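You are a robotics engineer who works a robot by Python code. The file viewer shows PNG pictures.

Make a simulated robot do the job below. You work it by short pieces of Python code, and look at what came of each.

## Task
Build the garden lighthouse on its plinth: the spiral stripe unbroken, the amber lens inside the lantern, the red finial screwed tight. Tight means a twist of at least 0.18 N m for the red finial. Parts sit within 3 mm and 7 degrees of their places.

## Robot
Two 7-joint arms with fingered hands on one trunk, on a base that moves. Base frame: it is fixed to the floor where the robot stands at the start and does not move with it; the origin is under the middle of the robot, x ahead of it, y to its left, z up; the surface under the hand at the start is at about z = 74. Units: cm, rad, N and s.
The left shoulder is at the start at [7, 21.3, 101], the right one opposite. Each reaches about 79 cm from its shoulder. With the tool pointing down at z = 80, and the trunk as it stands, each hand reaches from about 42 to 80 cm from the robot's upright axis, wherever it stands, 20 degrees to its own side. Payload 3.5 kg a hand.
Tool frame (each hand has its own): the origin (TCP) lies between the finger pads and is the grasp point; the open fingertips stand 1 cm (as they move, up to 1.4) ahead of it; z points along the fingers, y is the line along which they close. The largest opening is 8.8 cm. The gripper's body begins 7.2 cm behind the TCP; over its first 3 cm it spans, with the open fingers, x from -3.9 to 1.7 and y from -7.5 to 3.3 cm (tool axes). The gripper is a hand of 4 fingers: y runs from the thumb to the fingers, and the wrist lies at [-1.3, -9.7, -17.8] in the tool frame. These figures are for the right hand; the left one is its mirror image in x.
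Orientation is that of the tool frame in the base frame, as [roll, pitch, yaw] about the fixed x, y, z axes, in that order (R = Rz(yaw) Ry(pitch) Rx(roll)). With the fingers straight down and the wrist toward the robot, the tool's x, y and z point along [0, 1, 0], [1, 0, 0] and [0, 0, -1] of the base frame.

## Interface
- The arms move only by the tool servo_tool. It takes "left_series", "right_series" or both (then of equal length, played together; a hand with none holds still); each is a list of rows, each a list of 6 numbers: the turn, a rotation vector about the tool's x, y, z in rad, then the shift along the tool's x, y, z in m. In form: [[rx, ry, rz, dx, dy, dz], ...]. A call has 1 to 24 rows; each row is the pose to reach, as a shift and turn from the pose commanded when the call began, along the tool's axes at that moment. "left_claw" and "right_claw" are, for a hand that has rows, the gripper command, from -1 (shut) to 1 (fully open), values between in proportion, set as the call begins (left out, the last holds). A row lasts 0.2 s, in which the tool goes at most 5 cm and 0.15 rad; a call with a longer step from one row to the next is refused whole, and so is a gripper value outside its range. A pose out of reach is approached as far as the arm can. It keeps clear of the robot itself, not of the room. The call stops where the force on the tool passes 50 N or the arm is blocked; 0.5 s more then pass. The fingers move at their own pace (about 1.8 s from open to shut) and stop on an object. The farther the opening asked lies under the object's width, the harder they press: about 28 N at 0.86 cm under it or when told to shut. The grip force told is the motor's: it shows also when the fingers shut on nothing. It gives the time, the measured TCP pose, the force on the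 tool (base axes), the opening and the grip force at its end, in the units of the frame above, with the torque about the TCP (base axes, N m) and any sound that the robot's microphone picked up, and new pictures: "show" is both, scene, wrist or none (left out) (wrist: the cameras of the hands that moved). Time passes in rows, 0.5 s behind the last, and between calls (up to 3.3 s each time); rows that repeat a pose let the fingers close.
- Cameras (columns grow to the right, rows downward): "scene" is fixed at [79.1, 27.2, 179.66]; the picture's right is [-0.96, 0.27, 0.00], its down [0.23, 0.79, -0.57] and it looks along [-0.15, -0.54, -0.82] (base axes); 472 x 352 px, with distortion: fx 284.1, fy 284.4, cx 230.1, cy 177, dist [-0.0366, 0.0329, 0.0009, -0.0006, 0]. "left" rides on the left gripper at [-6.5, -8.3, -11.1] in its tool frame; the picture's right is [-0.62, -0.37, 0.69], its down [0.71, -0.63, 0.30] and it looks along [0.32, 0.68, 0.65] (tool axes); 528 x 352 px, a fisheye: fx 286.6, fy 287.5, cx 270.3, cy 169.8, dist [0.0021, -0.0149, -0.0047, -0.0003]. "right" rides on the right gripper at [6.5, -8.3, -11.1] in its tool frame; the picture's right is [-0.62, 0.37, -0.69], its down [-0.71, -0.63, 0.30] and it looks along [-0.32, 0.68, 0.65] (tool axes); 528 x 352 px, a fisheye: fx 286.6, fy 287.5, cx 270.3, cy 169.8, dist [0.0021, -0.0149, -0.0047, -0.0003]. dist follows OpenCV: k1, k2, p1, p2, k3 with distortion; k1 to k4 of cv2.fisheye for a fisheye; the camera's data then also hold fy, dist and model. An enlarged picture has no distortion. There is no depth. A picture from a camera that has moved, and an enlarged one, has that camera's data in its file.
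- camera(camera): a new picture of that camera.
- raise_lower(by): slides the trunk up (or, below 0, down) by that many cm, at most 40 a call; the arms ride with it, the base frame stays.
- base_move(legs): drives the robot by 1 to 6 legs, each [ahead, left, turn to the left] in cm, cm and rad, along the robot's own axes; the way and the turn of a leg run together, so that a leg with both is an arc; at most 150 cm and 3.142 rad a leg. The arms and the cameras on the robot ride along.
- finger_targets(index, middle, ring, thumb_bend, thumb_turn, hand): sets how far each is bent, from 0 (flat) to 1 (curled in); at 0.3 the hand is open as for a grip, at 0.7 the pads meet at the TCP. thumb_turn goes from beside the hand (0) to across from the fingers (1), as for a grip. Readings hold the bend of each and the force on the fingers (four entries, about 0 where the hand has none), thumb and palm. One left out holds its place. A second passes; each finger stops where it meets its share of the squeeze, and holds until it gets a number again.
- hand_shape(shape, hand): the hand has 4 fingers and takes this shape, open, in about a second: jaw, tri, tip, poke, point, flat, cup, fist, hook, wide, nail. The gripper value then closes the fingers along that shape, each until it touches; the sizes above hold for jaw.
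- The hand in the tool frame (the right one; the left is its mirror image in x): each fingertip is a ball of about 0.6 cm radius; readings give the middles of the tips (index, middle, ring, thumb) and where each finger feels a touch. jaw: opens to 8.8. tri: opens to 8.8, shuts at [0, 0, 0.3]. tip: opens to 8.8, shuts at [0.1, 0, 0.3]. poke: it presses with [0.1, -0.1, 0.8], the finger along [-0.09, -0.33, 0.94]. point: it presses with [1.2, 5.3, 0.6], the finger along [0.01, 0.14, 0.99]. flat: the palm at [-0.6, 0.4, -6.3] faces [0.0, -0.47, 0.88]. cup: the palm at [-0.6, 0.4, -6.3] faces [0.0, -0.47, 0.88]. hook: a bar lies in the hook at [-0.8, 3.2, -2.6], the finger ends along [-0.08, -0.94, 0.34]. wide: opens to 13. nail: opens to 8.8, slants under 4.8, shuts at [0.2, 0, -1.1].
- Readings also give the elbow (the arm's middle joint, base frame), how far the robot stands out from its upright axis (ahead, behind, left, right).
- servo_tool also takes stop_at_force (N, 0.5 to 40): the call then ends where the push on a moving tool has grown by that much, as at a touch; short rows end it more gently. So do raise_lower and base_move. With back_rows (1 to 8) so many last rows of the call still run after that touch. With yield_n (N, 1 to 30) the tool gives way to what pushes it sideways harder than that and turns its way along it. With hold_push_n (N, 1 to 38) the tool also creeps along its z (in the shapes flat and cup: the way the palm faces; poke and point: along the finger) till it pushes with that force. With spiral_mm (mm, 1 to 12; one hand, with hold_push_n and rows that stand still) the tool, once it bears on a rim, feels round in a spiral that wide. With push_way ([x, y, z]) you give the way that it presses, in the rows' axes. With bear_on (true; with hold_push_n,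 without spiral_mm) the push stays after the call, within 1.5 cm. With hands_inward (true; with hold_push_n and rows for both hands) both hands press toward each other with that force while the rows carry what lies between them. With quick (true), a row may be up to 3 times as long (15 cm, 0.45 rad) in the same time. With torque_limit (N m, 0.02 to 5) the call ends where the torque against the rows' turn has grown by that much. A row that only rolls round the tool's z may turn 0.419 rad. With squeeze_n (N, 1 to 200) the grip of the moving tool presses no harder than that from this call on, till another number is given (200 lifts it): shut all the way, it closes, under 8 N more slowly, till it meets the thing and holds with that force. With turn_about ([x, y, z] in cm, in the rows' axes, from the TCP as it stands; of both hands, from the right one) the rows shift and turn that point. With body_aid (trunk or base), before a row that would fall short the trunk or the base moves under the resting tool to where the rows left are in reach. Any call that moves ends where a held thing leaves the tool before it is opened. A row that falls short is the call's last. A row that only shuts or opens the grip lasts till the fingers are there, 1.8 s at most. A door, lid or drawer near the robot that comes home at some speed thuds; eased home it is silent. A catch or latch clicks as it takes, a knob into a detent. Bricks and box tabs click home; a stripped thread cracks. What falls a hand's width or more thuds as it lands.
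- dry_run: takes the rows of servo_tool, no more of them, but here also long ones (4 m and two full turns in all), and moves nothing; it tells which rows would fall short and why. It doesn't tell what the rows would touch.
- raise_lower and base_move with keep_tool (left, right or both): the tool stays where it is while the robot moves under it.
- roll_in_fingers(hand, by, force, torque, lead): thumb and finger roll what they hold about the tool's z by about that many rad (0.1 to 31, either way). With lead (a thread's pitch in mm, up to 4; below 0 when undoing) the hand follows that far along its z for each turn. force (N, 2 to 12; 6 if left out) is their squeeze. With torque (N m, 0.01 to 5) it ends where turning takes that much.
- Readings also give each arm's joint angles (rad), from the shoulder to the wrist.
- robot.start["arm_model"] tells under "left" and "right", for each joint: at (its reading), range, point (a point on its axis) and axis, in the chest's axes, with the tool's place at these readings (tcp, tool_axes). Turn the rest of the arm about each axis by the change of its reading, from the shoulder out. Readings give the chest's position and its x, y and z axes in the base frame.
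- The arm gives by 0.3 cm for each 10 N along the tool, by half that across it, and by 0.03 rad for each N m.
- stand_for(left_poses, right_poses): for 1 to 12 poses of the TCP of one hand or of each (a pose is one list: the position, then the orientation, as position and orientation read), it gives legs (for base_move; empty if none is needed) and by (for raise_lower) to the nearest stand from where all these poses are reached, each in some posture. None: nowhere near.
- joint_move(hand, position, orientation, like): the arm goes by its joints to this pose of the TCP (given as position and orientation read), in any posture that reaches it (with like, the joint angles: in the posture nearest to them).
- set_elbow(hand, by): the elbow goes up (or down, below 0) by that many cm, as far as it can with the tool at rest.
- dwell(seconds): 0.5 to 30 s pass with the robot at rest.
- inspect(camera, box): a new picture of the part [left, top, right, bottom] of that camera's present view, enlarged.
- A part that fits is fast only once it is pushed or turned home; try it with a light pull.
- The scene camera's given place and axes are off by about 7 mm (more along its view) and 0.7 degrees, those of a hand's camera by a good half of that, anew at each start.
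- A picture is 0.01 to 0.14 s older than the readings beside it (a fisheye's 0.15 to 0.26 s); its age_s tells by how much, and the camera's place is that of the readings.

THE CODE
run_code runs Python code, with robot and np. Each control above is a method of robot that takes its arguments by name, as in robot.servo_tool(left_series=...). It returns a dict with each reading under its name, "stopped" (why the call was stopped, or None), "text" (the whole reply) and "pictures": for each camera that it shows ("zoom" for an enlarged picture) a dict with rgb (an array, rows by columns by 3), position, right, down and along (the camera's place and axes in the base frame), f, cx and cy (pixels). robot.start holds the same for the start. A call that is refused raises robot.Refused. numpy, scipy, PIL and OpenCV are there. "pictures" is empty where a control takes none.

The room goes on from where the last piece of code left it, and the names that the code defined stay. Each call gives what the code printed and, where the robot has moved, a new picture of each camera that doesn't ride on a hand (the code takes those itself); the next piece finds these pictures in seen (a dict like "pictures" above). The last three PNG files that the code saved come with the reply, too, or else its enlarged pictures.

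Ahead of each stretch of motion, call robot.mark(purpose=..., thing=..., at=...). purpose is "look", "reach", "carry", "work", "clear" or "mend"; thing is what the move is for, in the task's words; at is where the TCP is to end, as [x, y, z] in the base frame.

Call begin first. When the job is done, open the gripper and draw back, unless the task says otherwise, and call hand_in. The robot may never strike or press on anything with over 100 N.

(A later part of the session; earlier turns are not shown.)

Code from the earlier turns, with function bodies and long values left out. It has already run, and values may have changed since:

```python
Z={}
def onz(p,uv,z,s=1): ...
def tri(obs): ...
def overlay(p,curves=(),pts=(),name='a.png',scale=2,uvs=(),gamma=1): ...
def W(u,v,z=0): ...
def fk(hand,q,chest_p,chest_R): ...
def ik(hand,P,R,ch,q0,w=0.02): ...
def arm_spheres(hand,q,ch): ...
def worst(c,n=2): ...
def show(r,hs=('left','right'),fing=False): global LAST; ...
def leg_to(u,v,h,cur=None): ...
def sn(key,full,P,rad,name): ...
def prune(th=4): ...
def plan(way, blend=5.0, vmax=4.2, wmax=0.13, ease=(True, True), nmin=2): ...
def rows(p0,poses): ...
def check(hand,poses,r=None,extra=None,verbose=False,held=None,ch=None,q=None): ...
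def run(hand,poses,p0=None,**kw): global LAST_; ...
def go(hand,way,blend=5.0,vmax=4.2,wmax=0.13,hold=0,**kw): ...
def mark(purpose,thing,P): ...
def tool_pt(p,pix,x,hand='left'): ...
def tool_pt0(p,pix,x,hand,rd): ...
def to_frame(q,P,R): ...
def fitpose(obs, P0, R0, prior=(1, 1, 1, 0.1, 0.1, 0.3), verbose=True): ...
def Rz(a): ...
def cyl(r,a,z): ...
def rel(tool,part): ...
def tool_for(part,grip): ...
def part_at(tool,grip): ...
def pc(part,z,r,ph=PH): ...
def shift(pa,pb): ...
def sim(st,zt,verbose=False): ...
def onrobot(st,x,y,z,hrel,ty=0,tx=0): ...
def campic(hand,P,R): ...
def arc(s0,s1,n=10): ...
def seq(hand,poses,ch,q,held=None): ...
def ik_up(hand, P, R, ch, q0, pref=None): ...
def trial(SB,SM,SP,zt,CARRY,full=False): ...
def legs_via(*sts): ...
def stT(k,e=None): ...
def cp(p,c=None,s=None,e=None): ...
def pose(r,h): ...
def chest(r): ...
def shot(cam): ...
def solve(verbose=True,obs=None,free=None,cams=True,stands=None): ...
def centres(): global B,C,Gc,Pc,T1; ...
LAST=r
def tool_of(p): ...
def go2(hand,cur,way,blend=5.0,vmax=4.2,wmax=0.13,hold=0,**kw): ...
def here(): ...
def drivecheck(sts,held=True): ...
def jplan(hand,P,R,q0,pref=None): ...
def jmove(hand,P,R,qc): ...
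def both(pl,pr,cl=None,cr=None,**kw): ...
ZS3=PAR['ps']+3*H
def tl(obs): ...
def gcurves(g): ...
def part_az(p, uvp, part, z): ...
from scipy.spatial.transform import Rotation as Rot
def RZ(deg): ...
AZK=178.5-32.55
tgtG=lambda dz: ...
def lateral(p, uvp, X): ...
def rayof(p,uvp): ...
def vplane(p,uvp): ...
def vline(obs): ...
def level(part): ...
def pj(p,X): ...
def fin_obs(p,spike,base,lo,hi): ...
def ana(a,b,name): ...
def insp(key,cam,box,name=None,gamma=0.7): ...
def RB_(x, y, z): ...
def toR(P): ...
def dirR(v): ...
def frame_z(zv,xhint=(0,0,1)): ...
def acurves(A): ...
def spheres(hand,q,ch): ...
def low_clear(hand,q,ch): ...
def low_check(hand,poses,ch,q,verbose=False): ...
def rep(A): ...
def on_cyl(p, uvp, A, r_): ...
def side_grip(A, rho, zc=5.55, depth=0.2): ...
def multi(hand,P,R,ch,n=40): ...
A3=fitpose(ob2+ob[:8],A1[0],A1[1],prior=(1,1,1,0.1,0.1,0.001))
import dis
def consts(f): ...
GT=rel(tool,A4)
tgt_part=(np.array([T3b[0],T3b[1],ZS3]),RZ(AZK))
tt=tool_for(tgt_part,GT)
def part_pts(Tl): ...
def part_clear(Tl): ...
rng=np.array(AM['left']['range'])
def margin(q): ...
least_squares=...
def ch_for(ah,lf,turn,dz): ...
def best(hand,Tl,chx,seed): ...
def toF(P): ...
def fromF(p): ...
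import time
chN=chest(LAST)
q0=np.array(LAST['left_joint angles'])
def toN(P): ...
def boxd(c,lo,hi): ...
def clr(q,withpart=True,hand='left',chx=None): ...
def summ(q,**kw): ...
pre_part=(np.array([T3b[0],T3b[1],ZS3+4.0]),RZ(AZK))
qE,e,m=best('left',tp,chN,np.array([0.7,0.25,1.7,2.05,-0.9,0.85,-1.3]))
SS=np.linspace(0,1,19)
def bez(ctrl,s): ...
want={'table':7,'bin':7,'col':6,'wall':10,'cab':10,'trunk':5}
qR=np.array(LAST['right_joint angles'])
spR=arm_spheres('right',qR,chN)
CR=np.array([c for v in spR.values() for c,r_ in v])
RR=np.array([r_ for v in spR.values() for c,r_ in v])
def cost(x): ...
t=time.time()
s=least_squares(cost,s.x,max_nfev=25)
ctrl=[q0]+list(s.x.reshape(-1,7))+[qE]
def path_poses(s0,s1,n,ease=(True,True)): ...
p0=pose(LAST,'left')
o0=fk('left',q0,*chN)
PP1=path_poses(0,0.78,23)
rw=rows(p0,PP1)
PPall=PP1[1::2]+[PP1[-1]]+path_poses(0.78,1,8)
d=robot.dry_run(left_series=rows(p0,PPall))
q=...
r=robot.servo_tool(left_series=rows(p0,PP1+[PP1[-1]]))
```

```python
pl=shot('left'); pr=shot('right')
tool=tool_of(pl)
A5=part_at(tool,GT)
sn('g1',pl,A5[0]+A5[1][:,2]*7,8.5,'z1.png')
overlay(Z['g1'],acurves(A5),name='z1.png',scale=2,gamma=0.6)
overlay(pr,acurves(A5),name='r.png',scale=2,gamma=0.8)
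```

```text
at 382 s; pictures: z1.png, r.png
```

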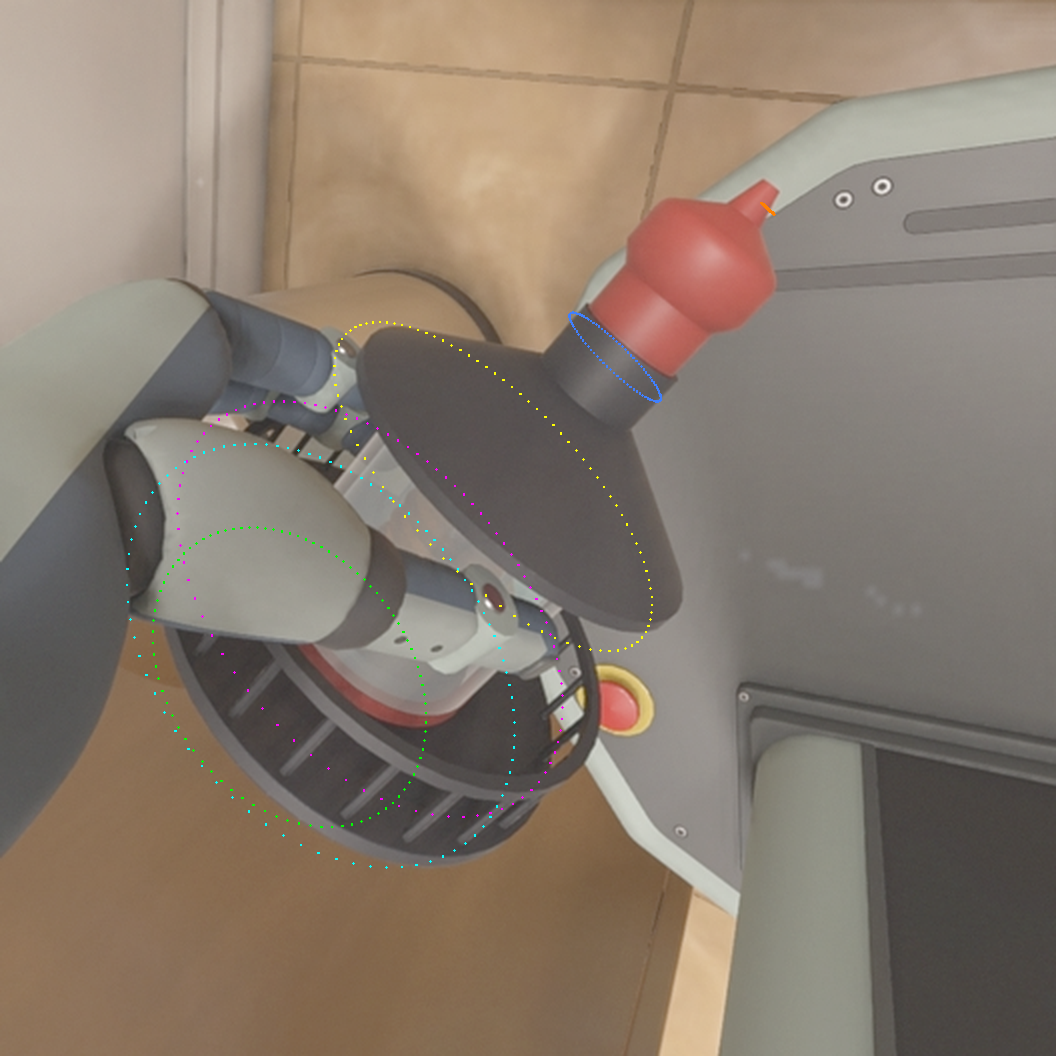

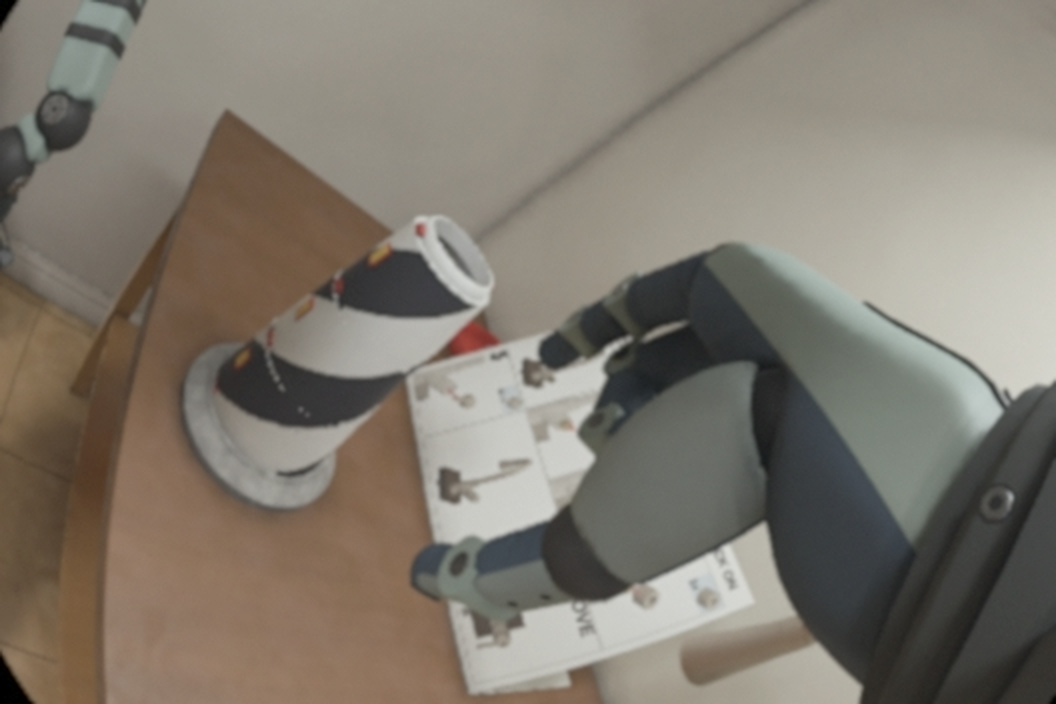

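```python
r=robot.dwell(seconds=1.0)
show(r,('left',),True); print(r.get('left_mean force'))
pl=shot('left'); tool=tool_of(pl)
A5=part_at(tool,GT)
sn('g2',pl,A5[0]+A5[1][:,2]*7,8.5,'z2.png')
pz=Z['g1']
ob=[('c',pz,[(358,390),(375,445),(420,505),(480,562),(550,610),(620,631)],(7.3,4.28)),
    ('c',pz,[(168,640),(205,720),(280,797),(360,850),(430,866),(490,850)],(1.42,5.43)),
    ('c',pz,[(601,700),(590,750),(560,785),(510,800),(440,790),(360,750),(290,685)],(3.6,5.32)),
    ('c',pz,[(592,315),(625,348),(668,375)],(10.93,1.19)),
    ('p',pz,(771,185),(0,0,14.6))]
A6=fitpose(ob,A5[0],A5[1],prior=(1,1,1,0.1,0.1,0.01))
G6=rel(tool,A6); print(G6, G6[0]+G6[1][:,2]*5.75)
overlay(Z['g2'],acurves(A6),name='z2.png',scale=2,gamma=0.6)
```

```text
t 383.2 stopped: None base [ 9.39 15.9 ] 14.6 chest z 119.34 {}
  left uv [20.86 33.23 51.39] hd 66.6 z [-0.42 -0.39 -0.82] F [0.0, 0.2, -2.5] M [-0.02, 0.0, 0.04] w 4.92 grip 10.2 q [0.525, 0.382, 1.223, 1.257, 0.724, 0.74, 0.023] elb [22.03 49.42 94.36]
   tips [[-0.69, 3.7, 0.59], [1.17, 3.61, 0.7], [2.7, 8.25, -1.98], [-0.22, -2.64, 0.62]] bend [0.38, 0.41, 0.0, 0.32, 0.98] ff [7.1, 3.4, 0.0, 0.0, 9.3, 0.0] {'left_touch': [[-0.87, 3.29, 0.35], [1.09, 3.2, 0.75], None, [-0.21, -2.38, 0.45]]}
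[-0.01, -0.22, -2.38]
fit [15.87 35.67 51.06] axis [ 0.87 -0.48 -0.11] az -109.9 sd [0.02 0.02 0.03 0.06 0.13 0.02] rms [1.7, 1.8, 1.0, 0.6, 0.3]
(array([5.48, 0.51, 1.37]), array([[ 0.05, -0.07, -1.  ],
       [-0.93, -0.37, -0.02],
       [-0.37,  0.93, -0.08]])) [-0.25  0.41  0.89]
at 383 s; pictures: scene, z2.png
```

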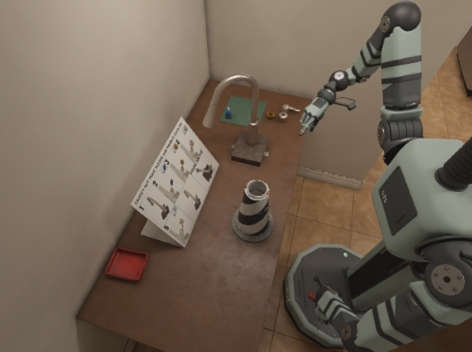

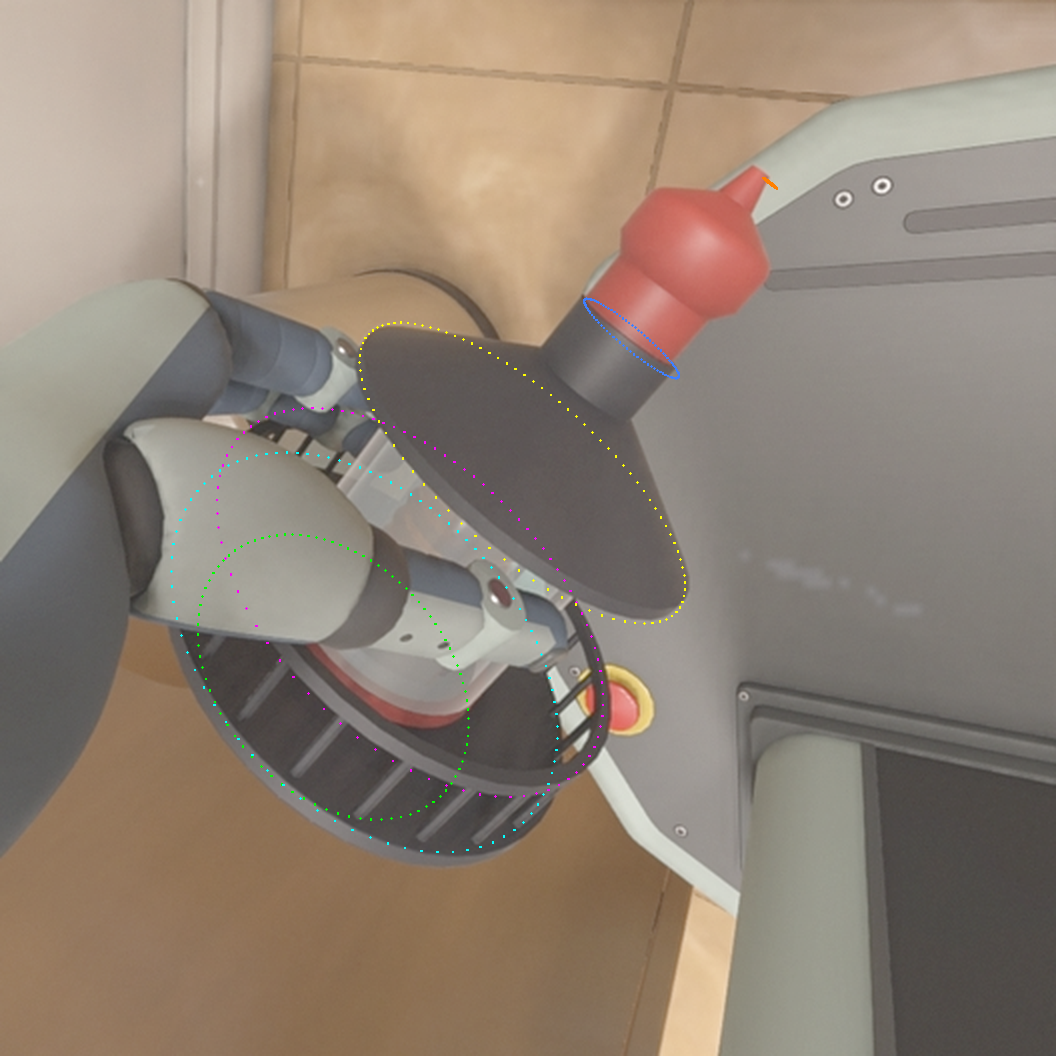

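```python
def fit_t(key,ob,Ginit):
    pz=Z[key]
    tl=TOOLS[key]
    A0=part_at(tl,Ginit)
    A=fitpose([(t_,pz,u,m) for t_,u,m in ob],A0[0],A0[1],prior=(1,1,1,0.1,0.1,0.1),verbose=False)
    return A,rel(tl,A)
def tool_from_zoom(key,refkey,reftool):
    # same camera mount: move the reference tool with the camera
    a,b=Z[refkey],Z[key]
    Ra=np.c_[a['right'],a['down'],a['along']]; Rb=np.c_[b['right'],b['down'],b['along']]
    D=Rb@Ra.T
    return (b['position']+D@(reftool[0]-a['position']),D@reftool[1])
print(np.allclose(Z['g2']['along'],pl['along'],atol=0.02),Z['g2']['cx'],Z['g2']['cy'],Z['g1']['cx'],Z['f4']['cx'])
TOOLS={'g2':tool}
for k in ('g1','f4'): TOOLS[k]=tool_from_zoom(k,'g2',tool)
OB={'f4':[('c',[(335,390),(355,450),(400,515),(460,580),(530,630),(600,651)],(7.3,4.28)),('c',[(135,640),(170,722),(240,800),(320,853),(390,868),(450,855)],(1.42,5.43)),('c',[(569,700),(560,750),(535,785),(490,808),(430,812),(350,780),(260,695)],(3.6,5.32)),('c',[(580,315),(615,355),(652,387)],(10.93,1.19)),('p',(768,194),(0,0,14.6))],
'g1':[(o[0],o[2],o[3]) for o in ob],
'g2':[('c',[(360,390),(385,445),(430,500),(490,552),(560,598),(635,621)],(7.3,4.28)),('c',[(172,640),(210,720),(285,797),(370,852),(440,866),(500,850)],(1.42,5.43)),('c',[(611,700),(602,748),(570,783),(520,796),(450,786),(370,747),(297,683)],(3.6,5.32)),('c',[(590,300),(625,332),(673,360)],(10.93,1.19)),('p',(761,171),(0,0,14.6))]}
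POST={'f4':[(178,692),(222,753),(280,806),(342,835),(401,847),(448,836)],'g1':[(203,650),(235,714),(285,772),(345,818),(408,839),(462,840)],'g2':[(208,652),(244,716),(296,774),(358,815),(421,838),(477,840)]}
def ray(p,uv2):
    u,v=(np.array(uv2)+0.5)/2-0.5
    d=p['along']+p['right']*(u-p['cx'])/p['f']+p['down']*(v-p['cy'])/p['f']
    return p['position'],d/np.linalg.norm(d)
for k in ('f4','g1','g2'):
    A,G=fit_t(k,OB[k],GT)
    az=[]
    for u in POST[k]:
        o,d=ray(Z[k],u); n=A[1][:,2]; X=o+d*((A[0]+n*1.87-o)@n)/(d@n)-A[0]-n*1.87
        Xt=TOOLS[k][1].T@X
        az.append((round(float(np.degrees(np.arctan2(Xt[2],Xt[1]))),1),round(float(np.linalg.norm(X)),2)))
    print(k,(G[0]+G[1][:,2]*5.75).round(2),G[1][:,2].round(3),az)
sn('g3',pl,A6[0]+A6[1][:,2]*4.5,4.5,'z1.png')
```

```text
True 210.8 191.5 210.8 210.8
f4 [-0.07  0.38  0.35] [-1.   -0.07 -0.05] [(-113.4, 5.08), (-128.3, 5.05), (-143.9, 5.07), (-158.8, 5.04), (-173.8, 5.08), (171.8, 5.06)]
g1 [-0.26  0.4   0.9 ] [-1.   -0.02 -0.09] [(-102.3, 4.9), (-118.1, 4.96), (-133.7, 5.0), (-149.0, 5.08), (-164.3, 5.07), (-179.0, 5.07)]
g2 [-0.45  0.36  0.82] [-1.    0.01 -0.09] [(-102.5, 4.89), (-118.7, 4.93), (-134.3, 4.99), (-149.4, 5.0), (-164.4, 5.04), (-179.4, 5.08)]
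at 383 s; pictures: z1.png
```

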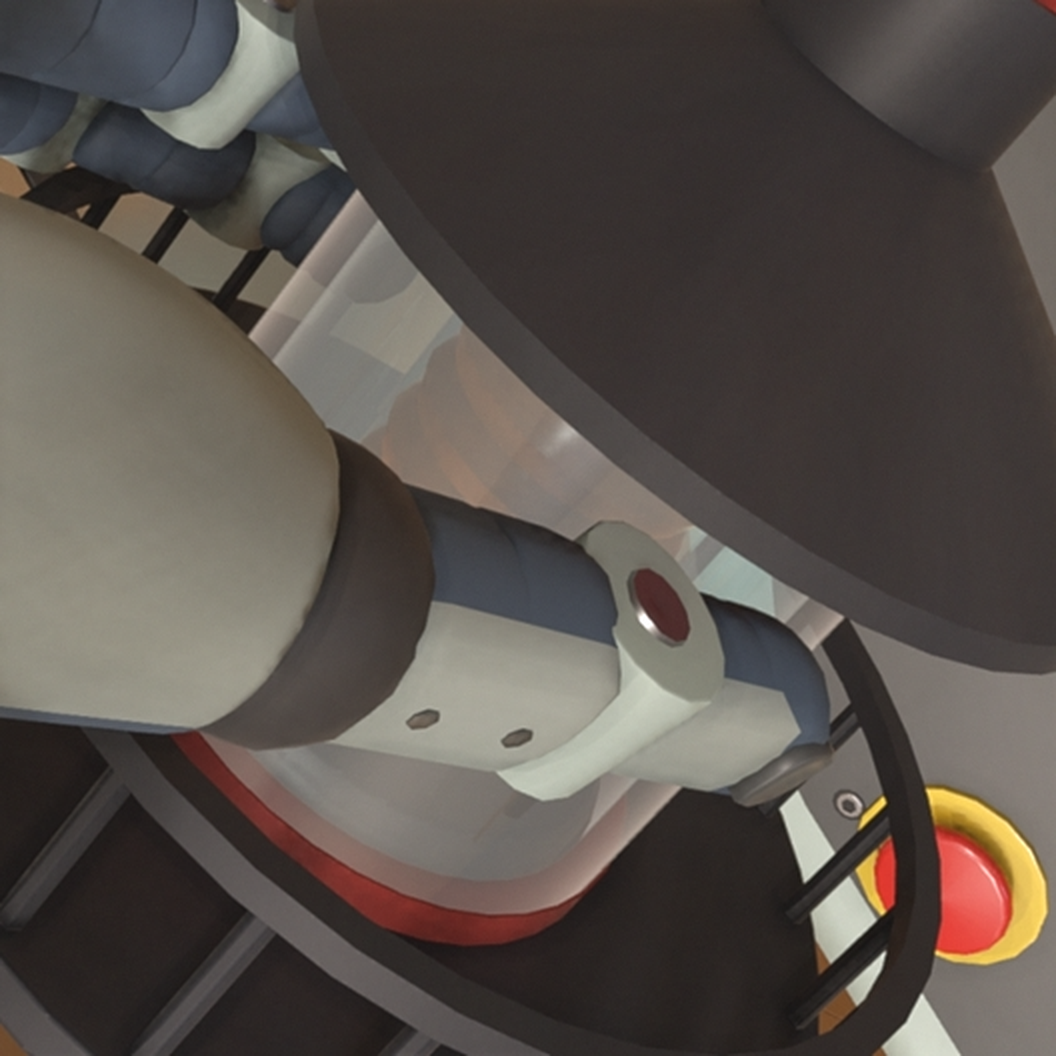

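```python
def zoom_tool(key):
    # tool pose from an enlarged left picture (its axes equal the full camera's)
    return tool_from_zoom(key,'g2',TOOLS['g2'])
for k in ('f2','f3'): TOOLS[k]=zoom_tool(k)
OB['f2']=[('c',[(305,395),(320,445),(360,500),(420,565),(480,618),(540,652),(580,660)],(7.3,4.28)),('c',[(105,660),(150,742),(230,825),(320,877),(380,888)],(1.42,5.43)),('c',[(545,350),(575,380),(612,404)],(10.93,1.19)),('p',(722,218),(0,0,14.6))]
OB['f3']=[('c',[(289,400),(305,460),(345,520),(400,575),(470,628),(540,648)],(7.3,4.28)),('c',[(97,660),(140,742),(210,813),(280,847),(330,854),(380,845)],(1.42,5.43)),('c',[(505,700),(495,745),(465,780),(420,797),(350,795),(280,755),(215,693)],(3.6,5.32)),('c',[(525,345),(560,380),(590,399)],(10.93,1.19)),('p',(708,216),(0,0,14.6))]
POST['f2']=[(135,675),(175,738),(225,797),(285,842),(345,863),(400,862)]
POST['f3']=[(125,672),(165,737),(218,788),(277,822),(335,835)]
GG={}
for k in ('f2','f3','f4','g2'):
    A,G=fit_t(k,OB[k],GT); GG[k]=G
    az=[]
    for u in POST[k]:
        o,d=ray(Z[k],u); n=A[1][:,2]; X=o+d*((A[0]+n*1.87-o)@n)/(d@n)-A[0]-n*1.87
        Xt=TOOLS[k][1].T@X
        az.append(round(float(np.degrees(np.arctan2(Xt[2],Xt[1]))),1))
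    print(k,(G[0]+G[1][:,2]*5.75).round(2),G[1][:,2].round(3),az)
g=rel(TOOLS['f2'],A3); print('notch in f2',np.degrees(np.arctan2(g[1][2,0],g[1][1,0])))
```

```text
f2 [-0.01 -0.2   0.57] [-1.   -0.   -0.02] [-103.9, -119.0, -134.1, -149.2, -164.0, -179.6]
f3 [0.15 0.34 0.23] [-1.   -0.07 -0.04] [-110.4, -126.3, -141.4, -156.5, -171.6]
f4 [-0.07  0.38  0.35] [-1.   -0.07 -0.05] [-113.4, -128.3, -143.9, -158.8, -173.8, 171.8]
g2 [-0.45  0.36  0.82] [-1.    0.01 -0.09] [-102.5, -118.7, -134.3, -149.4, -164.4, -179.4]
notch in f2 -146.63705879853137
at 383 s; pictures: none, as the robot has not moved
```

```python
def mkG(G,ang):
    z=G[1][:,2]; x=np.array([0,np.cos(np.radians(ang)),np.sin(np.radians(ang))]); x=x-z*(x@z); x/=np.linalg.norm(x)
    return (G[0],np.c_[x,np.cross(z,x),z])
GT=mkG(GG['g2'],-131.5)
tt=tool_for(tgt_part,GT); tp=tool_for(pre_part,GT)
q0=np.array(LAST['left_joint angles']); chN=chest(LAST)
for ang in (-131.5,-139,-146.5):
    t_=tool_for(tgt_part,mkG(GG['g2'],ang))
    q,e,m=best('left',t_,chN,qE); print(ang,q.round(2),e,m,summ(q))
qE,e,m=best('left',tp,chN,qE)
t=time.time()
s=least_squares(cost,s.x,max_nfev=20); print(time.time()-t,s.cost)
ctrl=[q0]+list(s.x.reshape(-1,7))+[qE]
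for s_ in np.linspace(0,1,11):
    q=bez(ctrl,s_); d,nm,o=clr(q)
    A=part_at((o[0],o[1]),GT)
    print(round(s_,1),toF(o[0]).round(1),q.round(2),'ax',A[1][2,2].round(2),'tz',o[1][2,2].round(2),{k:v for k,v in summ(q).items() if v[0]<9.5})
```

```text
-131.5 [ 0.32 -0.01  1.97  2.02 -0.99  0.65 -1.93] 0.0 0.39 {'table': (23.7, 'fore'), 'bin': (26.4, 'upper'), 'col': (9.8, 'upper'), 'wall': (40.8, 'upper'), 'cab': (27.1, 'upper'), 'tower': (-1.2, 'part'), 'trunk': (0.4, 'fore')}
-139 [ 0.55  0.21  1.83  2.05 -0.88  0.78 -1.56] 0.0 0.46 {'table': (22.9, 'fore'), 'bin': (27.7, 'upper'), 'col': (9.8, 'upper'), 'wall': (33.9, 'upper'), 'cab': (27.1, 'upper'), 'tower': (-1.2, 'part'), 'trunk': (5.2, 'fore')}
-146.5 [ 1.11  0.39  1.32  2.05 -0.88  0.86 -0.93] 0.0 0.46 {'table': (23.8, 'fore'), 'bin': (39.6, 'upper'), 'col': (9.8, 'upper'), 'wall': (26.6, 'upper'), 'cab': (27.1, 'upper'), 'tower': (-1.2, 'part'), 'trunk': (11.8, 'fore')}
13.884369373321533 9.222082966815828
0.0 [11.1 17.4 51.5] [0.52 0.38 1.22 1.26 0.72 0.74 0.02] ax -0.12 tz -0.82 {}
0.1 [14.4 14.1 55. ] [ 0.55  0.54  1.29  1.44  0.54  0.57 -0.18] ax 0.07 tz -0.7 {}
0.2 [16.2  9.7 61.6] [ 0.55  0.69  1.34  1.66  0.36  0.35 -0.38] ax 0.33 tz -0.51 {}
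0.3 [18.5  6.1 70.8] [ 0.55  0.82  1.39  1.86  0.18  0.15 -0.57] ax 0.63 tz -0.31 {}
0.4 [21.5  4.1 80.9] [ 0.56  0.91  1.43  2.04 -0.   -0.02 -0.77] ax 0.87 tz -0.16 {'table': (6.8, 'fing'), 'trunk': (6.9, 'cam')}
0.5 [25.2  3.2 90.4] [ 0.58  0.94  1.49  2.17 -0.17 -0.12 -0.98] ax 0.99 tz -0.1 {'tower': (9.3, 'fing'), 'trunk': (5.6, 'cam')}
0.6 [29.6  2.9 98.8] [ 0.62  0.9   1.56  2.24 -0.34 -0.13 -1.19] ax 0.96 tz -0.07 {'tower': (6.5, 'fing'), 'trunk': (6.0, 'cam')}
0.7 [ 34.7   2.6 106.2] [ 0.65  0.78  1.64  2.26 -0.51 -0.05 -1.41] ax 0.84 tz -0.02 {'tower': (4.6, 'part'), 'trunk': (7.2, 'fore')}
0.8 [ 40.4   2.6 112.3] [ 0.65  0.57  1.75  2.22 -0.69  0.13 -1.63] ax 0.76 tz 0.07 {'tower': (5.9, 'part'), 'trunk': (7.6, 'fore')}
0.9 [ 45.8   2.7 114.4] [ 0.57  0.28  1.87  2.16 -0.87  0.4  -1.86] ax 0.86 tz 0.08 {'tower': (7.5, 'part'), 'trunk': (5.8, 'fore')}
1.0 [ 48.    0.3 108.9] [ 0.36 -0.1   2.    2.08 -1.07  0.75 -2.09] ax 1.0 tz -0.09 {'tower': (2.8, 'part'), 'trunk': (0.5, 'fore')}
at 383 s; pictures: none, as the robot has not moved
```

```python
GTm=mkG(GG['g2'],-140)
midP=fromF((35.0,2.0,ZS3+2.0))
tm=tool_for((midP,RZ(AZK-12)),GTm)
qE,e,m=best('left',tm,chN,np.array([0.6,0.7,1.6,2.25,-0.6,0.3,-1.2])); print(qE.round(2),e,m,summ(qE))
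for dazi in (0,-12,-24,-36):
    for px in (33,36):
        t_=tool_for((fromF((px,2.0,ZS3+2.0)),RZ(AZK+dazi)),GTm)
        q,e,m=best('left',t_,chN,np.array([0.6,0.7,1.6,2.25,-0.6,0.3,-1.2])); print(dazi,px,q.round(2),e,m,{k:v for k,v in summ(q).items() if v[0]<9.5})
print(toF(pr['position']))
```

```text
[ 0.13  0.47  2.04  2.51 -0.49  0.67 -1.6 ] 0.81 0.0 {'table': (26.5, 'part'), 'bin': (21.9, 'upper'), 'col': (9.8, 'upper'), 'wall': (29.4, 'upper'), 'cab': (27.1, 'upper'), 'tower': (3.3, 'part'), 'trunk': (-1.9, 'fore')}
0 33 [-0.38  0.09  2.06  2.51 -0.62  0.42 -2.25] 1.33 0.0 {'col': (3.2, 'fore'), 'tower': (4.6, 'part'), 'trunk': (-9.0, 'fore')}
0 36 [-0.12  0.12  1.99  2.51 -0.83  0.6  -2.23] 0.41 0.0 {'col': (8.6, 'fore'), 'tower': (2.9, 'part'), 'trunk': (-7.3, 'fore')}
-12 33 [-0.02  0.45  2.09  2.51 -0.43  0.56 -1.66] 1.42 0.0 {'tower': (4.3, 'part'), 'trunk': (-4.0, 'fore')}
-12 36 [ 0.2   0.48  2.    2.51 -0.53  0.72 -1.57] 0.45 0.0 {'tower': (2.9, 'part'), 'trunk': (-1.0, 'fore')}
-24 33 [ 1.22  0.7   0.95  2.51 -0.96  0.53 -1.06] 0.71 0.0 {'tower': (5.4, 'part'), 'trunk': (4.1, 'fore')}
-24 36 [ 1.3   0.7   1.01  2.49 -0.87  0.63 -0.93] 0.0 0.02 {'tower': (3.8, 'part'), 'trunk': (6.0, 'fore')}
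-36 33 [ 1.64  0.68  0.66  2.49 -0.87  0.38 -0.7 ] 0.0 0.03 {'tower': (6.0, 'fing'), 'trunk': (7.9, 'fore')}
-36 36 [ 1.74  0.6   0.62  2.38 -0.88  0.37 -0.54] 0.0 0.13 {'tower': (3.7, 'part')}
[ 26.19 -31.76 113.44]
at 383 s; pictures: none, as the robot has not moved
```

```python
GT=GTm
tt=tool_for(tgt_part,GT); tp=tool_for(pre_part,GT)
qE,e,m=best('left',tp,chN,np.array([0.7,0.25,1.7,2.05,-0.9,0.85,-1.3])); print(qE.round(2),e,m,summ(qE))
s=least_squares(cost,s.x,max_nfev=20); print(s.cost)
ctrl=[q0]+list(s.x.reshape(-1,7))+[qE]
for s_ in np.linspace(0,1,11):
    q=bez(ctrl,s_); d,nm,o=clr(q)
    A=part_at((o[0],o[1]),GT)
    print(round(s_,1),toF(o[0]).round(1),q.round(2),'ax',A[1][2,2].round(2),'g_tool',(-o[1][2]).round(2),{k:v for k,v in summ(q).items() if v[0]<9.5})
p0=pose(LAST,'left')
PP1=path_poses(0,0.62,21)
print(robot.dry_run(left_series=rows(p0,PP1))['text'][:200])
print(robot.dry_run(left_series=rows(p0,PP1[::2]+path_poses(0.62,1,12)))['text'][:200])
```

```text
[ 0.64  0.19  1.85  2.12 -0.88  0.91 -1.57] 0.0 0.39 {'table': (22.6, 'upper'), 'bin': (29.9, 'upper'), 'col': (9.8, 'upper'), 'wall': (33.7, 'upper'), 'cab': (27.1, 'upper'), 'tower': (2.8, 'part'), 'trunk': (6.8, 'fore')}
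5.249252119467406
0.0 [11.1 17.4 51.5] [0.52 0.38 1.22 1.26 0.72 0.74 0.02] ax -0.12 g_tool [-0.19  0.54  0.82] {}
0.1 [12.4 13.9 54.9] [ 0.54  0.54  1.27  1.45  0.56  0.57 -0.14] ax 0.04 g_tool [-0.01  0.72  0.69] {}
0.2 [14.5  9.7 61.3] [ 0.54  0.7   1.33  1.66  0.37  0.35 -0.29] ax 0.27 g_tool [0.24 0.84 0.49] {}
0.3 [18.   6.3 70.4] [ 0.54  0.83  1.38  1.86  0.18  0.15 -0.45] ax 0.56 g_tool [0.55 0.79 0.27] {}
0.4 [22.2  4.1 80.8] [ 0.54  0.91  1.45  2.03 -0.01 -0.01 -0.61] ax 0.81 g_tool [0.81 0.58 0.09] {'table': (6.5, 'fing'), 'trunk': (8.3, 'cam')}
0.5 [26.3  3.2 90.9] [ 0.56  0.93  1.51  2.16 -0.19 -0.1  -0.77] ax 0.96 g_tool [ 0.97  0.25 -0.03] {'tower': (8.6, 'fing'), 'trunk': (6.6, 'fore')}
0.6 [30.3  2.8 99.7] [ 0.58  0.88  1.59  2.23 -0.36 -0.1  -0.94] ax 0.98 g_tool [ 0.99 -0.07 -0.1 ] {'tower': (5.6, 'fing'), 'trunk': (6.3, 'fore')}
0.7 [ 34.7   2.7 106.8] [ 0.61  0.76  1.66  2.26 -0.52 -0.   -1.1 ] ax 0.93 g_tool [ 0.94 -0.29 -0.16] {'tower': (4.6, 'part'), 'trunk': (6.3, 'fore')}
0.8 [ 39.8   2.7 111.7] [ 0.64  0.6   1.73  2.25 -0.66  0.2  -1.26] ax 0.9 g_tool [ 0.92 -0.35 -0.19] {'tower': (6.8, 'part'), 'trunk': (7.0, 'fore')}
0.9 [ 45.    2.2 112.9] [ 0.66  0.4   1.8   2.19 -0.78  0.51 -1.42] ax 0.95 g_tool [ 0.96 -0.25 -0.13] {'tower': (6.2, 'part'), 'trunk': (7.3, 'fore')}
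1.0 [ 48.    0.4 108.9] [ 0.64  0.19  1.85  2.12 -0.88  0.91 -1.57] ax 1.0 g_tool [ 1.   -0.02  0.09] {'tower': (2.8, 'part'), 'trunk': (6.8, 'fore')}
rows needed 17.7 have 18.200000000000003
every row is in reach
left fingertips at the last pose, as now bent (base frame): [[47.0, -8.6, 102.7], [47.0, -8.9, 100.9], [52.4, -9.3, 99.6], [41.7, -5.3, 101.4]]
rows needed 8.6 have 9.200000000000001
every row is in reach
left fingertips at the last pose, as now bent (base frame): [[60.9, -17.6, 109.9], [60.9, -17.6, 108.1], [65.2, -14.3, 106.8], [54.6, -18.2, 109.3]]
at 383 s; pictures: scene
```

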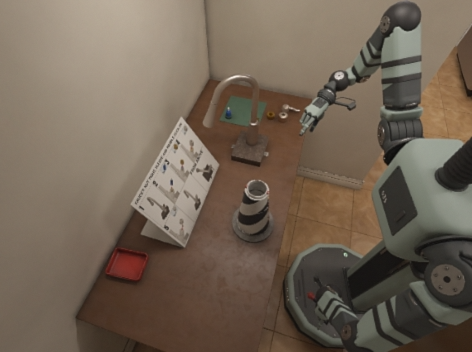

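```python
mark('mend','fallen lighthouse top (carry it back onto the tower)',tt[0])
r=robot.servo_tool(left_series=rows(p0,PP1+[PP1[-1]]*2))
show(r,('left',),True)
print(toF(pose(r,'left')[0]).round(2),toF(PP1[-1][0]).round(2))
pl=shot('left'); pr=shot('right')
tool=tool_of(pl)
A5=part_at(tool,GT)
sn('h1',pl,A5[0]+A5[1][:,2]*7,8.5,'z1.png')
overlay(Z['h1'],acurves(A5),name='z1.png',scale=2,gamma=0.6)
overlay(pr,acurves(A5),name='r.png',scale=2,gamma=0.8)
```

```text
t 388.5 stopped: None base [ 9.39 15.9 ] 14.6 chest z 119.29 {}
  left uv [ 40.6   18.69 101.33] hd 0.6 z [-0.   -0.99  0.12] F [-0.3, -0.1, -2.3] M [0.05, 0.02, -0.03] w 4.37 grip 7.8 q [0.658, 0.867, 1.499, 2.26, -0.468, -0.086, -0.967] elb [ 18.22  61.39 102.17]
   tips [[-0.71, 3.54, 0.64], [1.17, 3.47, 0.61], [2.7, 8.25, -1.98], [0.01, -2.38, 0.64]] bend [0.4, 0.42, 0.0, 0.34, 0.99] ff [3.9, 4.1, 0.1, 0.1, 8.1, 0.1] {'left_touch': [[-0.72, 3.22, 0.62], [1.26, 3.28, 0.56], None, [0.02, -2.2, 0.56]]}
[ 31.     3.   101.33] [ 31.14   2.75 101.27]
at 389 s; pictures: scene, z1.png, r.png
```

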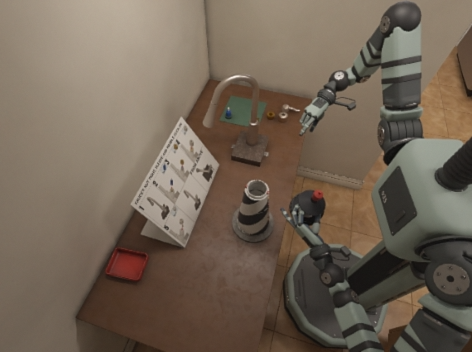

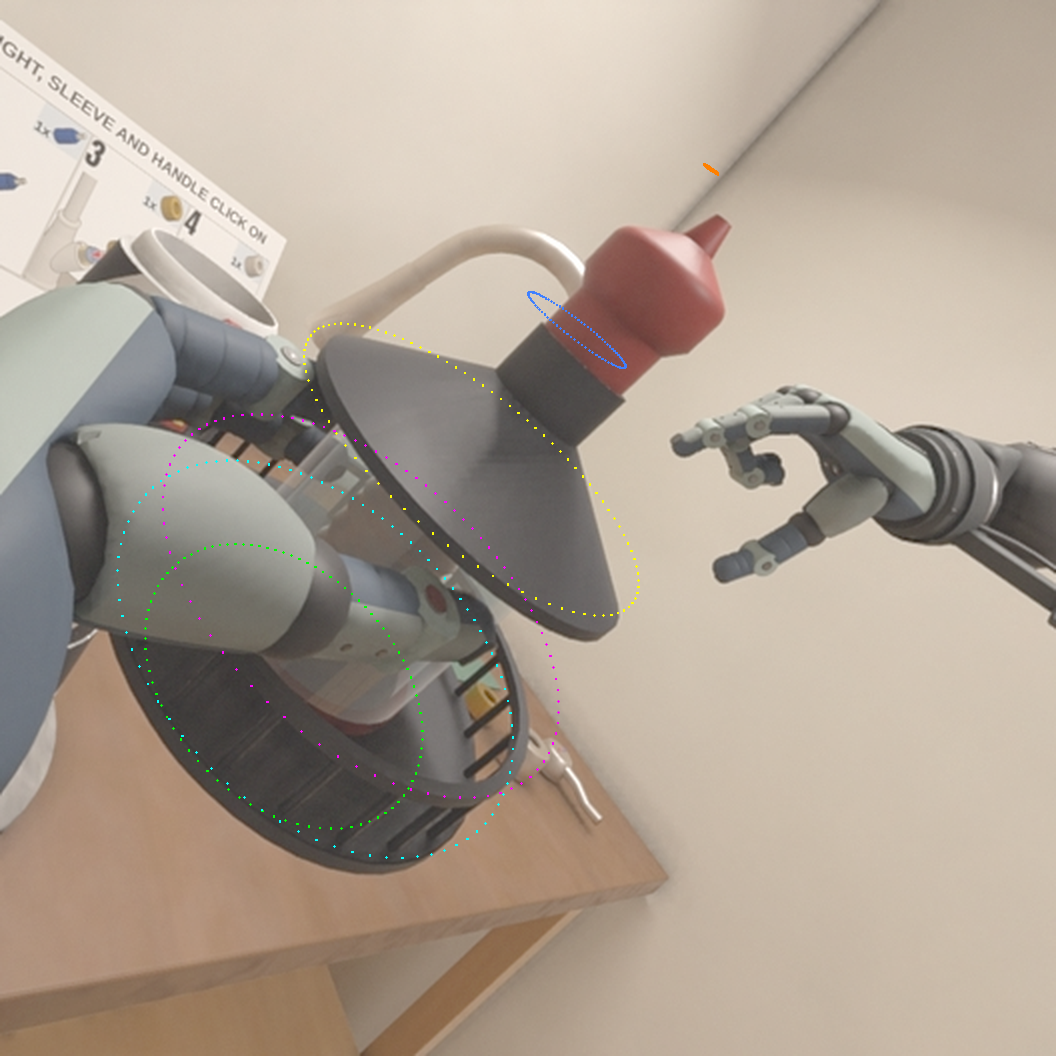

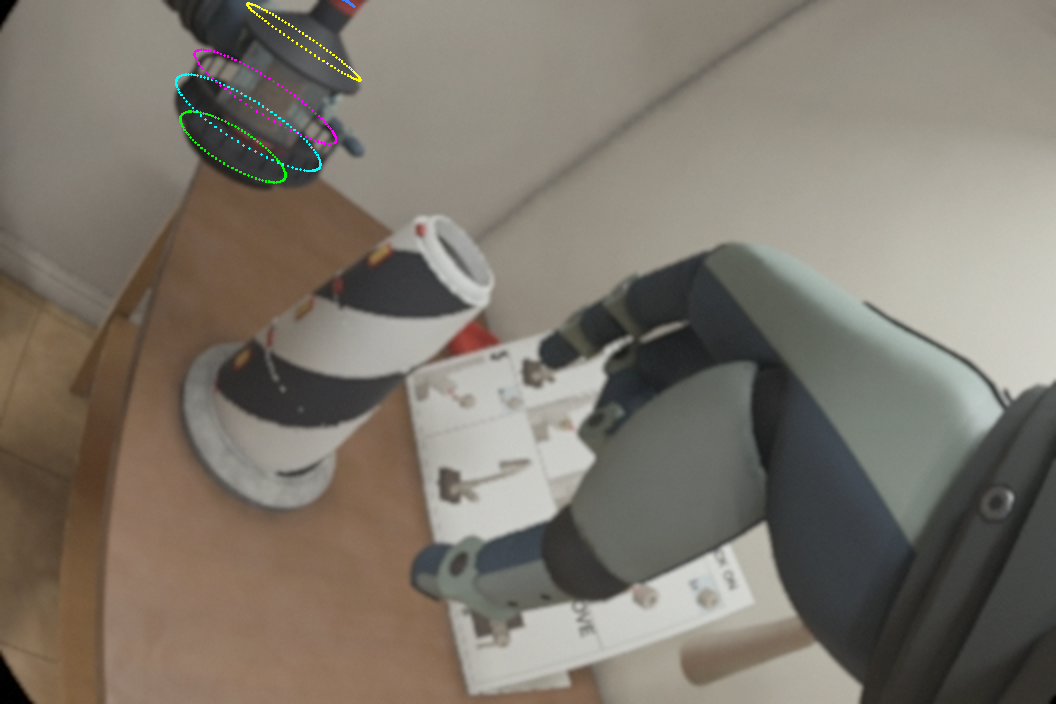

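```python
TOOLS['h1']=tool
OB['h1']=[('c',[(311,390),(330,440),(380,500),(440,558),(510,610),(580,641)],(7.3,4.28)),('c',[(112,640),(150,718),(220,795),(300,855),(375,874),(430,857)],(1.42,5.43)),('c',[(529,715),(521,760),(500,790),(455,805),(400,798),(330,765)],(3.6,5.32)),('c',[(550,330),(580,362),(618,395)],(10.93,1.19)),('p',(725,220),(0,0,14.6))]
A,G=fit_t('h1',OB['h1'],GT)
print((G[0]+G[1][:,2]*5.75).round(2),G[1][:,2].round(3))
overlay(Z['h1'],acurves(A),name='z1.png',scale=2,gamma=0.6)
sn('h1r',pr,A[0]+A[1][:,2]*3.5,7.5,'z2.png')
overlay(Z['h1r'],acurves(A),name='z2.png',scale=2,gamma=0.5)
sn('h1b',pl,A[0]+A[1][:,2]*1.5,6.5,'z3.png')
overlay(Z['h1b'],[],name='z3.png',scale=2,gamma=0.45)
```

```text
Traceback (most recent call last):
  File "code234", line 3, in <module>
    A,G=fit_t('h1',OB['h1'],GT)
        ~~~~~^^^^^^^^^^^^^^^^^^
  File "code228", line 5, in fit_t
    A=fitpose([(t_,pz,u,m) for t_,u,m in ob],A0[0],A0[1],prior=(1,1,1,0.1,0.1,0.1),verbose=False)
  File "code28", line 6, in fitpose
    Q=[(t,cp(p),px(u if t=='c' else [u]),a) for t,p,u,a in obs]; prior=np.array(prior,float)
                ~~^^^^^^^^^^^^^^^^^^^^^^
TypeError: 'int' object is not callable
at 389 s; pictures: none, as the robot has not moved
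```

```python
import types
def px(u): return (np.array(u,float)+0.5)/2-0.5
def names(code):
    n=set(code.co_names)
    for k in code.co_consts:
        if hasattr(k,'co_code'): n|=names(k)
    return n
mine={'ray','best','margin','clr','summ','bez','cost','rng','RR','RF','BF','RN','BN','CR','OB','GG','TC','TP','B0','f','fn','want','SS','ctrl','boxd','toF','toN','part_pts','px','consts','TOOLS','POST','mkG','dz','hd','k','d','s','t','c','g','e','m','o','q','z','sp','az','n','X','u'}
for nme,fn_ in list(globals().items()):
    if isinstance(fn_,types.FunctionType) and fn_.__code__.co_filename.startswith('code'):
        num=int(fn_.__code__.co_filename[4:])
        if num<199:
            hit=names(fn_.__code__)&mine
            if hit: print(nme,num,hit)
```

```text
onz 5 {'ray'}
tri 5 {'ray'}
rays 7 {'ray'}
oc 8 {'px'}
op 8 {'px'}
onplane 12 {'ray', 'px'}
fitpose 28 {'px'}
trial 39 {'c'}
multi 196 {'rng'}
at 389 s; pictures: none, as the robot has not moved
```

```python
import io,contextlib
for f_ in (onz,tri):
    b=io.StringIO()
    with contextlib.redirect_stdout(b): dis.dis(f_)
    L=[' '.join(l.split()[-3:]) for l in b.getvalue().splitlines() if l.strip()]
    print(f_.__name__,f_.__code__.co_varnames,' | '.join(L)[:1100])
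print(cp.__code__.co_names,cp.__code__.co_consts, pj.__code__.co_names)
```

```text
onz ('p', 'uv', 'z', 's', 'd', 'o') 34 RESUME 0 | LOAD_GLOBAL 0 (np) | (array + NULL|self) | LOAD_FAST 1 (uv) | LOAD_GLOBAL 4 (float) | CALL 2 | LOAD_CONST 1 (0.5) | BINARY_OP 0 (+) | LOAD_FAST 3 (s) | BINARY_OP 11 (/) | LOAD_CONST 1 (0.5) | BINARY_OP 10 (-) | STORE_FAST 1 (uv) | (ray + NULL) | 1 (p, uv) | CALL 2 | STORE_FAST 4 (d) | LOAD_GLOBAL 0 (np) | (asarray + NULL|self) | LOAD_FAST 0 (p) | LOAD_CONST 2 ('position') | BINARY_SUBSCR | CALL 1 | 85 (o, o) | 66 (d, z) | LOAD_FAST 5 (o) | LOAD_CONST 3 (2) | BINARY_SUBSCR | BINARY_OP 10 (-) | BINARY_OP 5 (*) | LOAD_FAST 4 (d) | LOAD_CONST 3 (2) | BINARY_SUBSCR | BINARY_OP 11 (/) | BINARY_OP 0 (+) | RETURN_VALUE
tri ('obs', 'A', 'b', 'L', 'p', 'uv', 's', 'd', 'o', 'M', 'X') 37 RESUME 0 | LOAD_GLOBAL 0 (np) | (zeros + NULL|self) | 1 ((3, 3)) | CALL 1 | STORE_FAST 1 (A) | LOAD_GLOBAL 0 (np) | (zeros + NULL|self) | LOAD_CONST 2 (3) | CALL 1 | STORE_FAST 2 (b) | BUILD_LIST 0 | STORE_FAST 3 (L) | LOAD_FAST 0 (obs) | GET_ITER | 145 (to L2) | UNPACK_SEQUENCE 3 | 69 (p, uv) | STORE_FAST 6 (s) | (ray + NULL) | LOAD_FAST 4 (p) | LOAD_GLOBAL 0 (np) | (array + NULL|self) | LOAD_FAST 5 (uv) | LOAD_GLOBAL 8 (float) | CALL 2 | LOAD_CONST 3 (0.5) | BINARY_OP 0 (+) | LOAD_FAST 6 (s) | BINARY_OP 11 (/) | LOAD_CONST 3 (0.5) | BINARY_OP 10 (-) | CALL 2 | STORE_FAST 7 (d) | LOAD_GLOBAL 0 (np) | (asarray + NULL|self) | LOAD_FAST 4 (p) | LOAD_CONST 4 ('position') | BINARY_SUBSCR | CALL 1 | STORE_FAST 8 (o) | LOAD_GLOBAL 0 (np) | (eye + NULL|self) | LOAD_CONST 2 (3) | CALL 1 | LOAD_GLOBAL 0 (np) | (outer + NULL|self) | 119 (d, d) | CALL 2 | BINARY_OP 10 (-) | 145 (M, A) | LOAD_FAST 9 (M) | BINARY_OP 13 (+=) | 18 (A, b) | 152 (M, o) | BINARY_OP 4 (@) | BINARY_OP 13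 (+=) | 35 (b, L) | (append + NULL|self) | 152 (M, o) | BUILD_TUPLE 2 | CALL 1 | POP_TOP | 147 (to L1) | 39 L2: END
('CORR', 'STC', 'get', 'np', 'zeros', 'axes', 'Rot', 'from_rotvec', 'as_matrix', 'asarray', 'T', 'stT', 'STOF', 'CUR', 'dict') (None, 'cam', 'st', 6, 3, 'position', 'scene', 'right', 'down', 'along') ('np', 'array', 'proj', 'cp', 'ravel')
at 389 s; pictures: none, as the robot has not moved
```

```python
import cv2
ray2=ray
def ray(p,uv):
    K=np.array([[p['f'],0,p['cx']],[0,p.get('fy',p['f']),p['cy']],[0,0,1.]])
    u=np.array(uv,float).reshape(1,1,2)
    if p.get('dist') is None: xy=(u[0,0]-K[:2,2])/np.diag(K)[:2]
    elif len(p['dist'])==4: xy=cv2.fisheye.undistortPoints(u,K,np.array(p['dist'],float))[0,0]
    else: xy=cv2.undistortPoints(u,K,np.array(p['dist'],float))[0,0]
    d=np.asarray(p['along'])+xy[0]*np.asarray(p['right'])+xy[1]*np.asarray(p['down'])
    return d/np.linalg.norm(d)
A,G=fit_t('h1',OB['h1'],GT)
print((G[0]+G[1][:,2]*5.75).round(2),G[1][:,2].round(3))
overlay(Z['h1'],acurves(A),name='z1.png',scale=2,gamma=0.6)
sn('h1r',pr,A[0]+A[1][:,2]*3.5,7.5,'z2.png')
overlay(Z['h1r'],acurves(A),name='z2.png',scale=2,gamma=0.5)
sn('h1b',pl,A[0]+A[1][:,2]*1.5,6.5,'z3.png')
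overlay(Z['h1b'],[],name='z3.png',scale=2,gamma=0.45)
```

```text
[-0.04  0.49  1.13] [-1.   -0.    0.01]
at 389 s; pictures: z1.png, z2.png, z3.png
```

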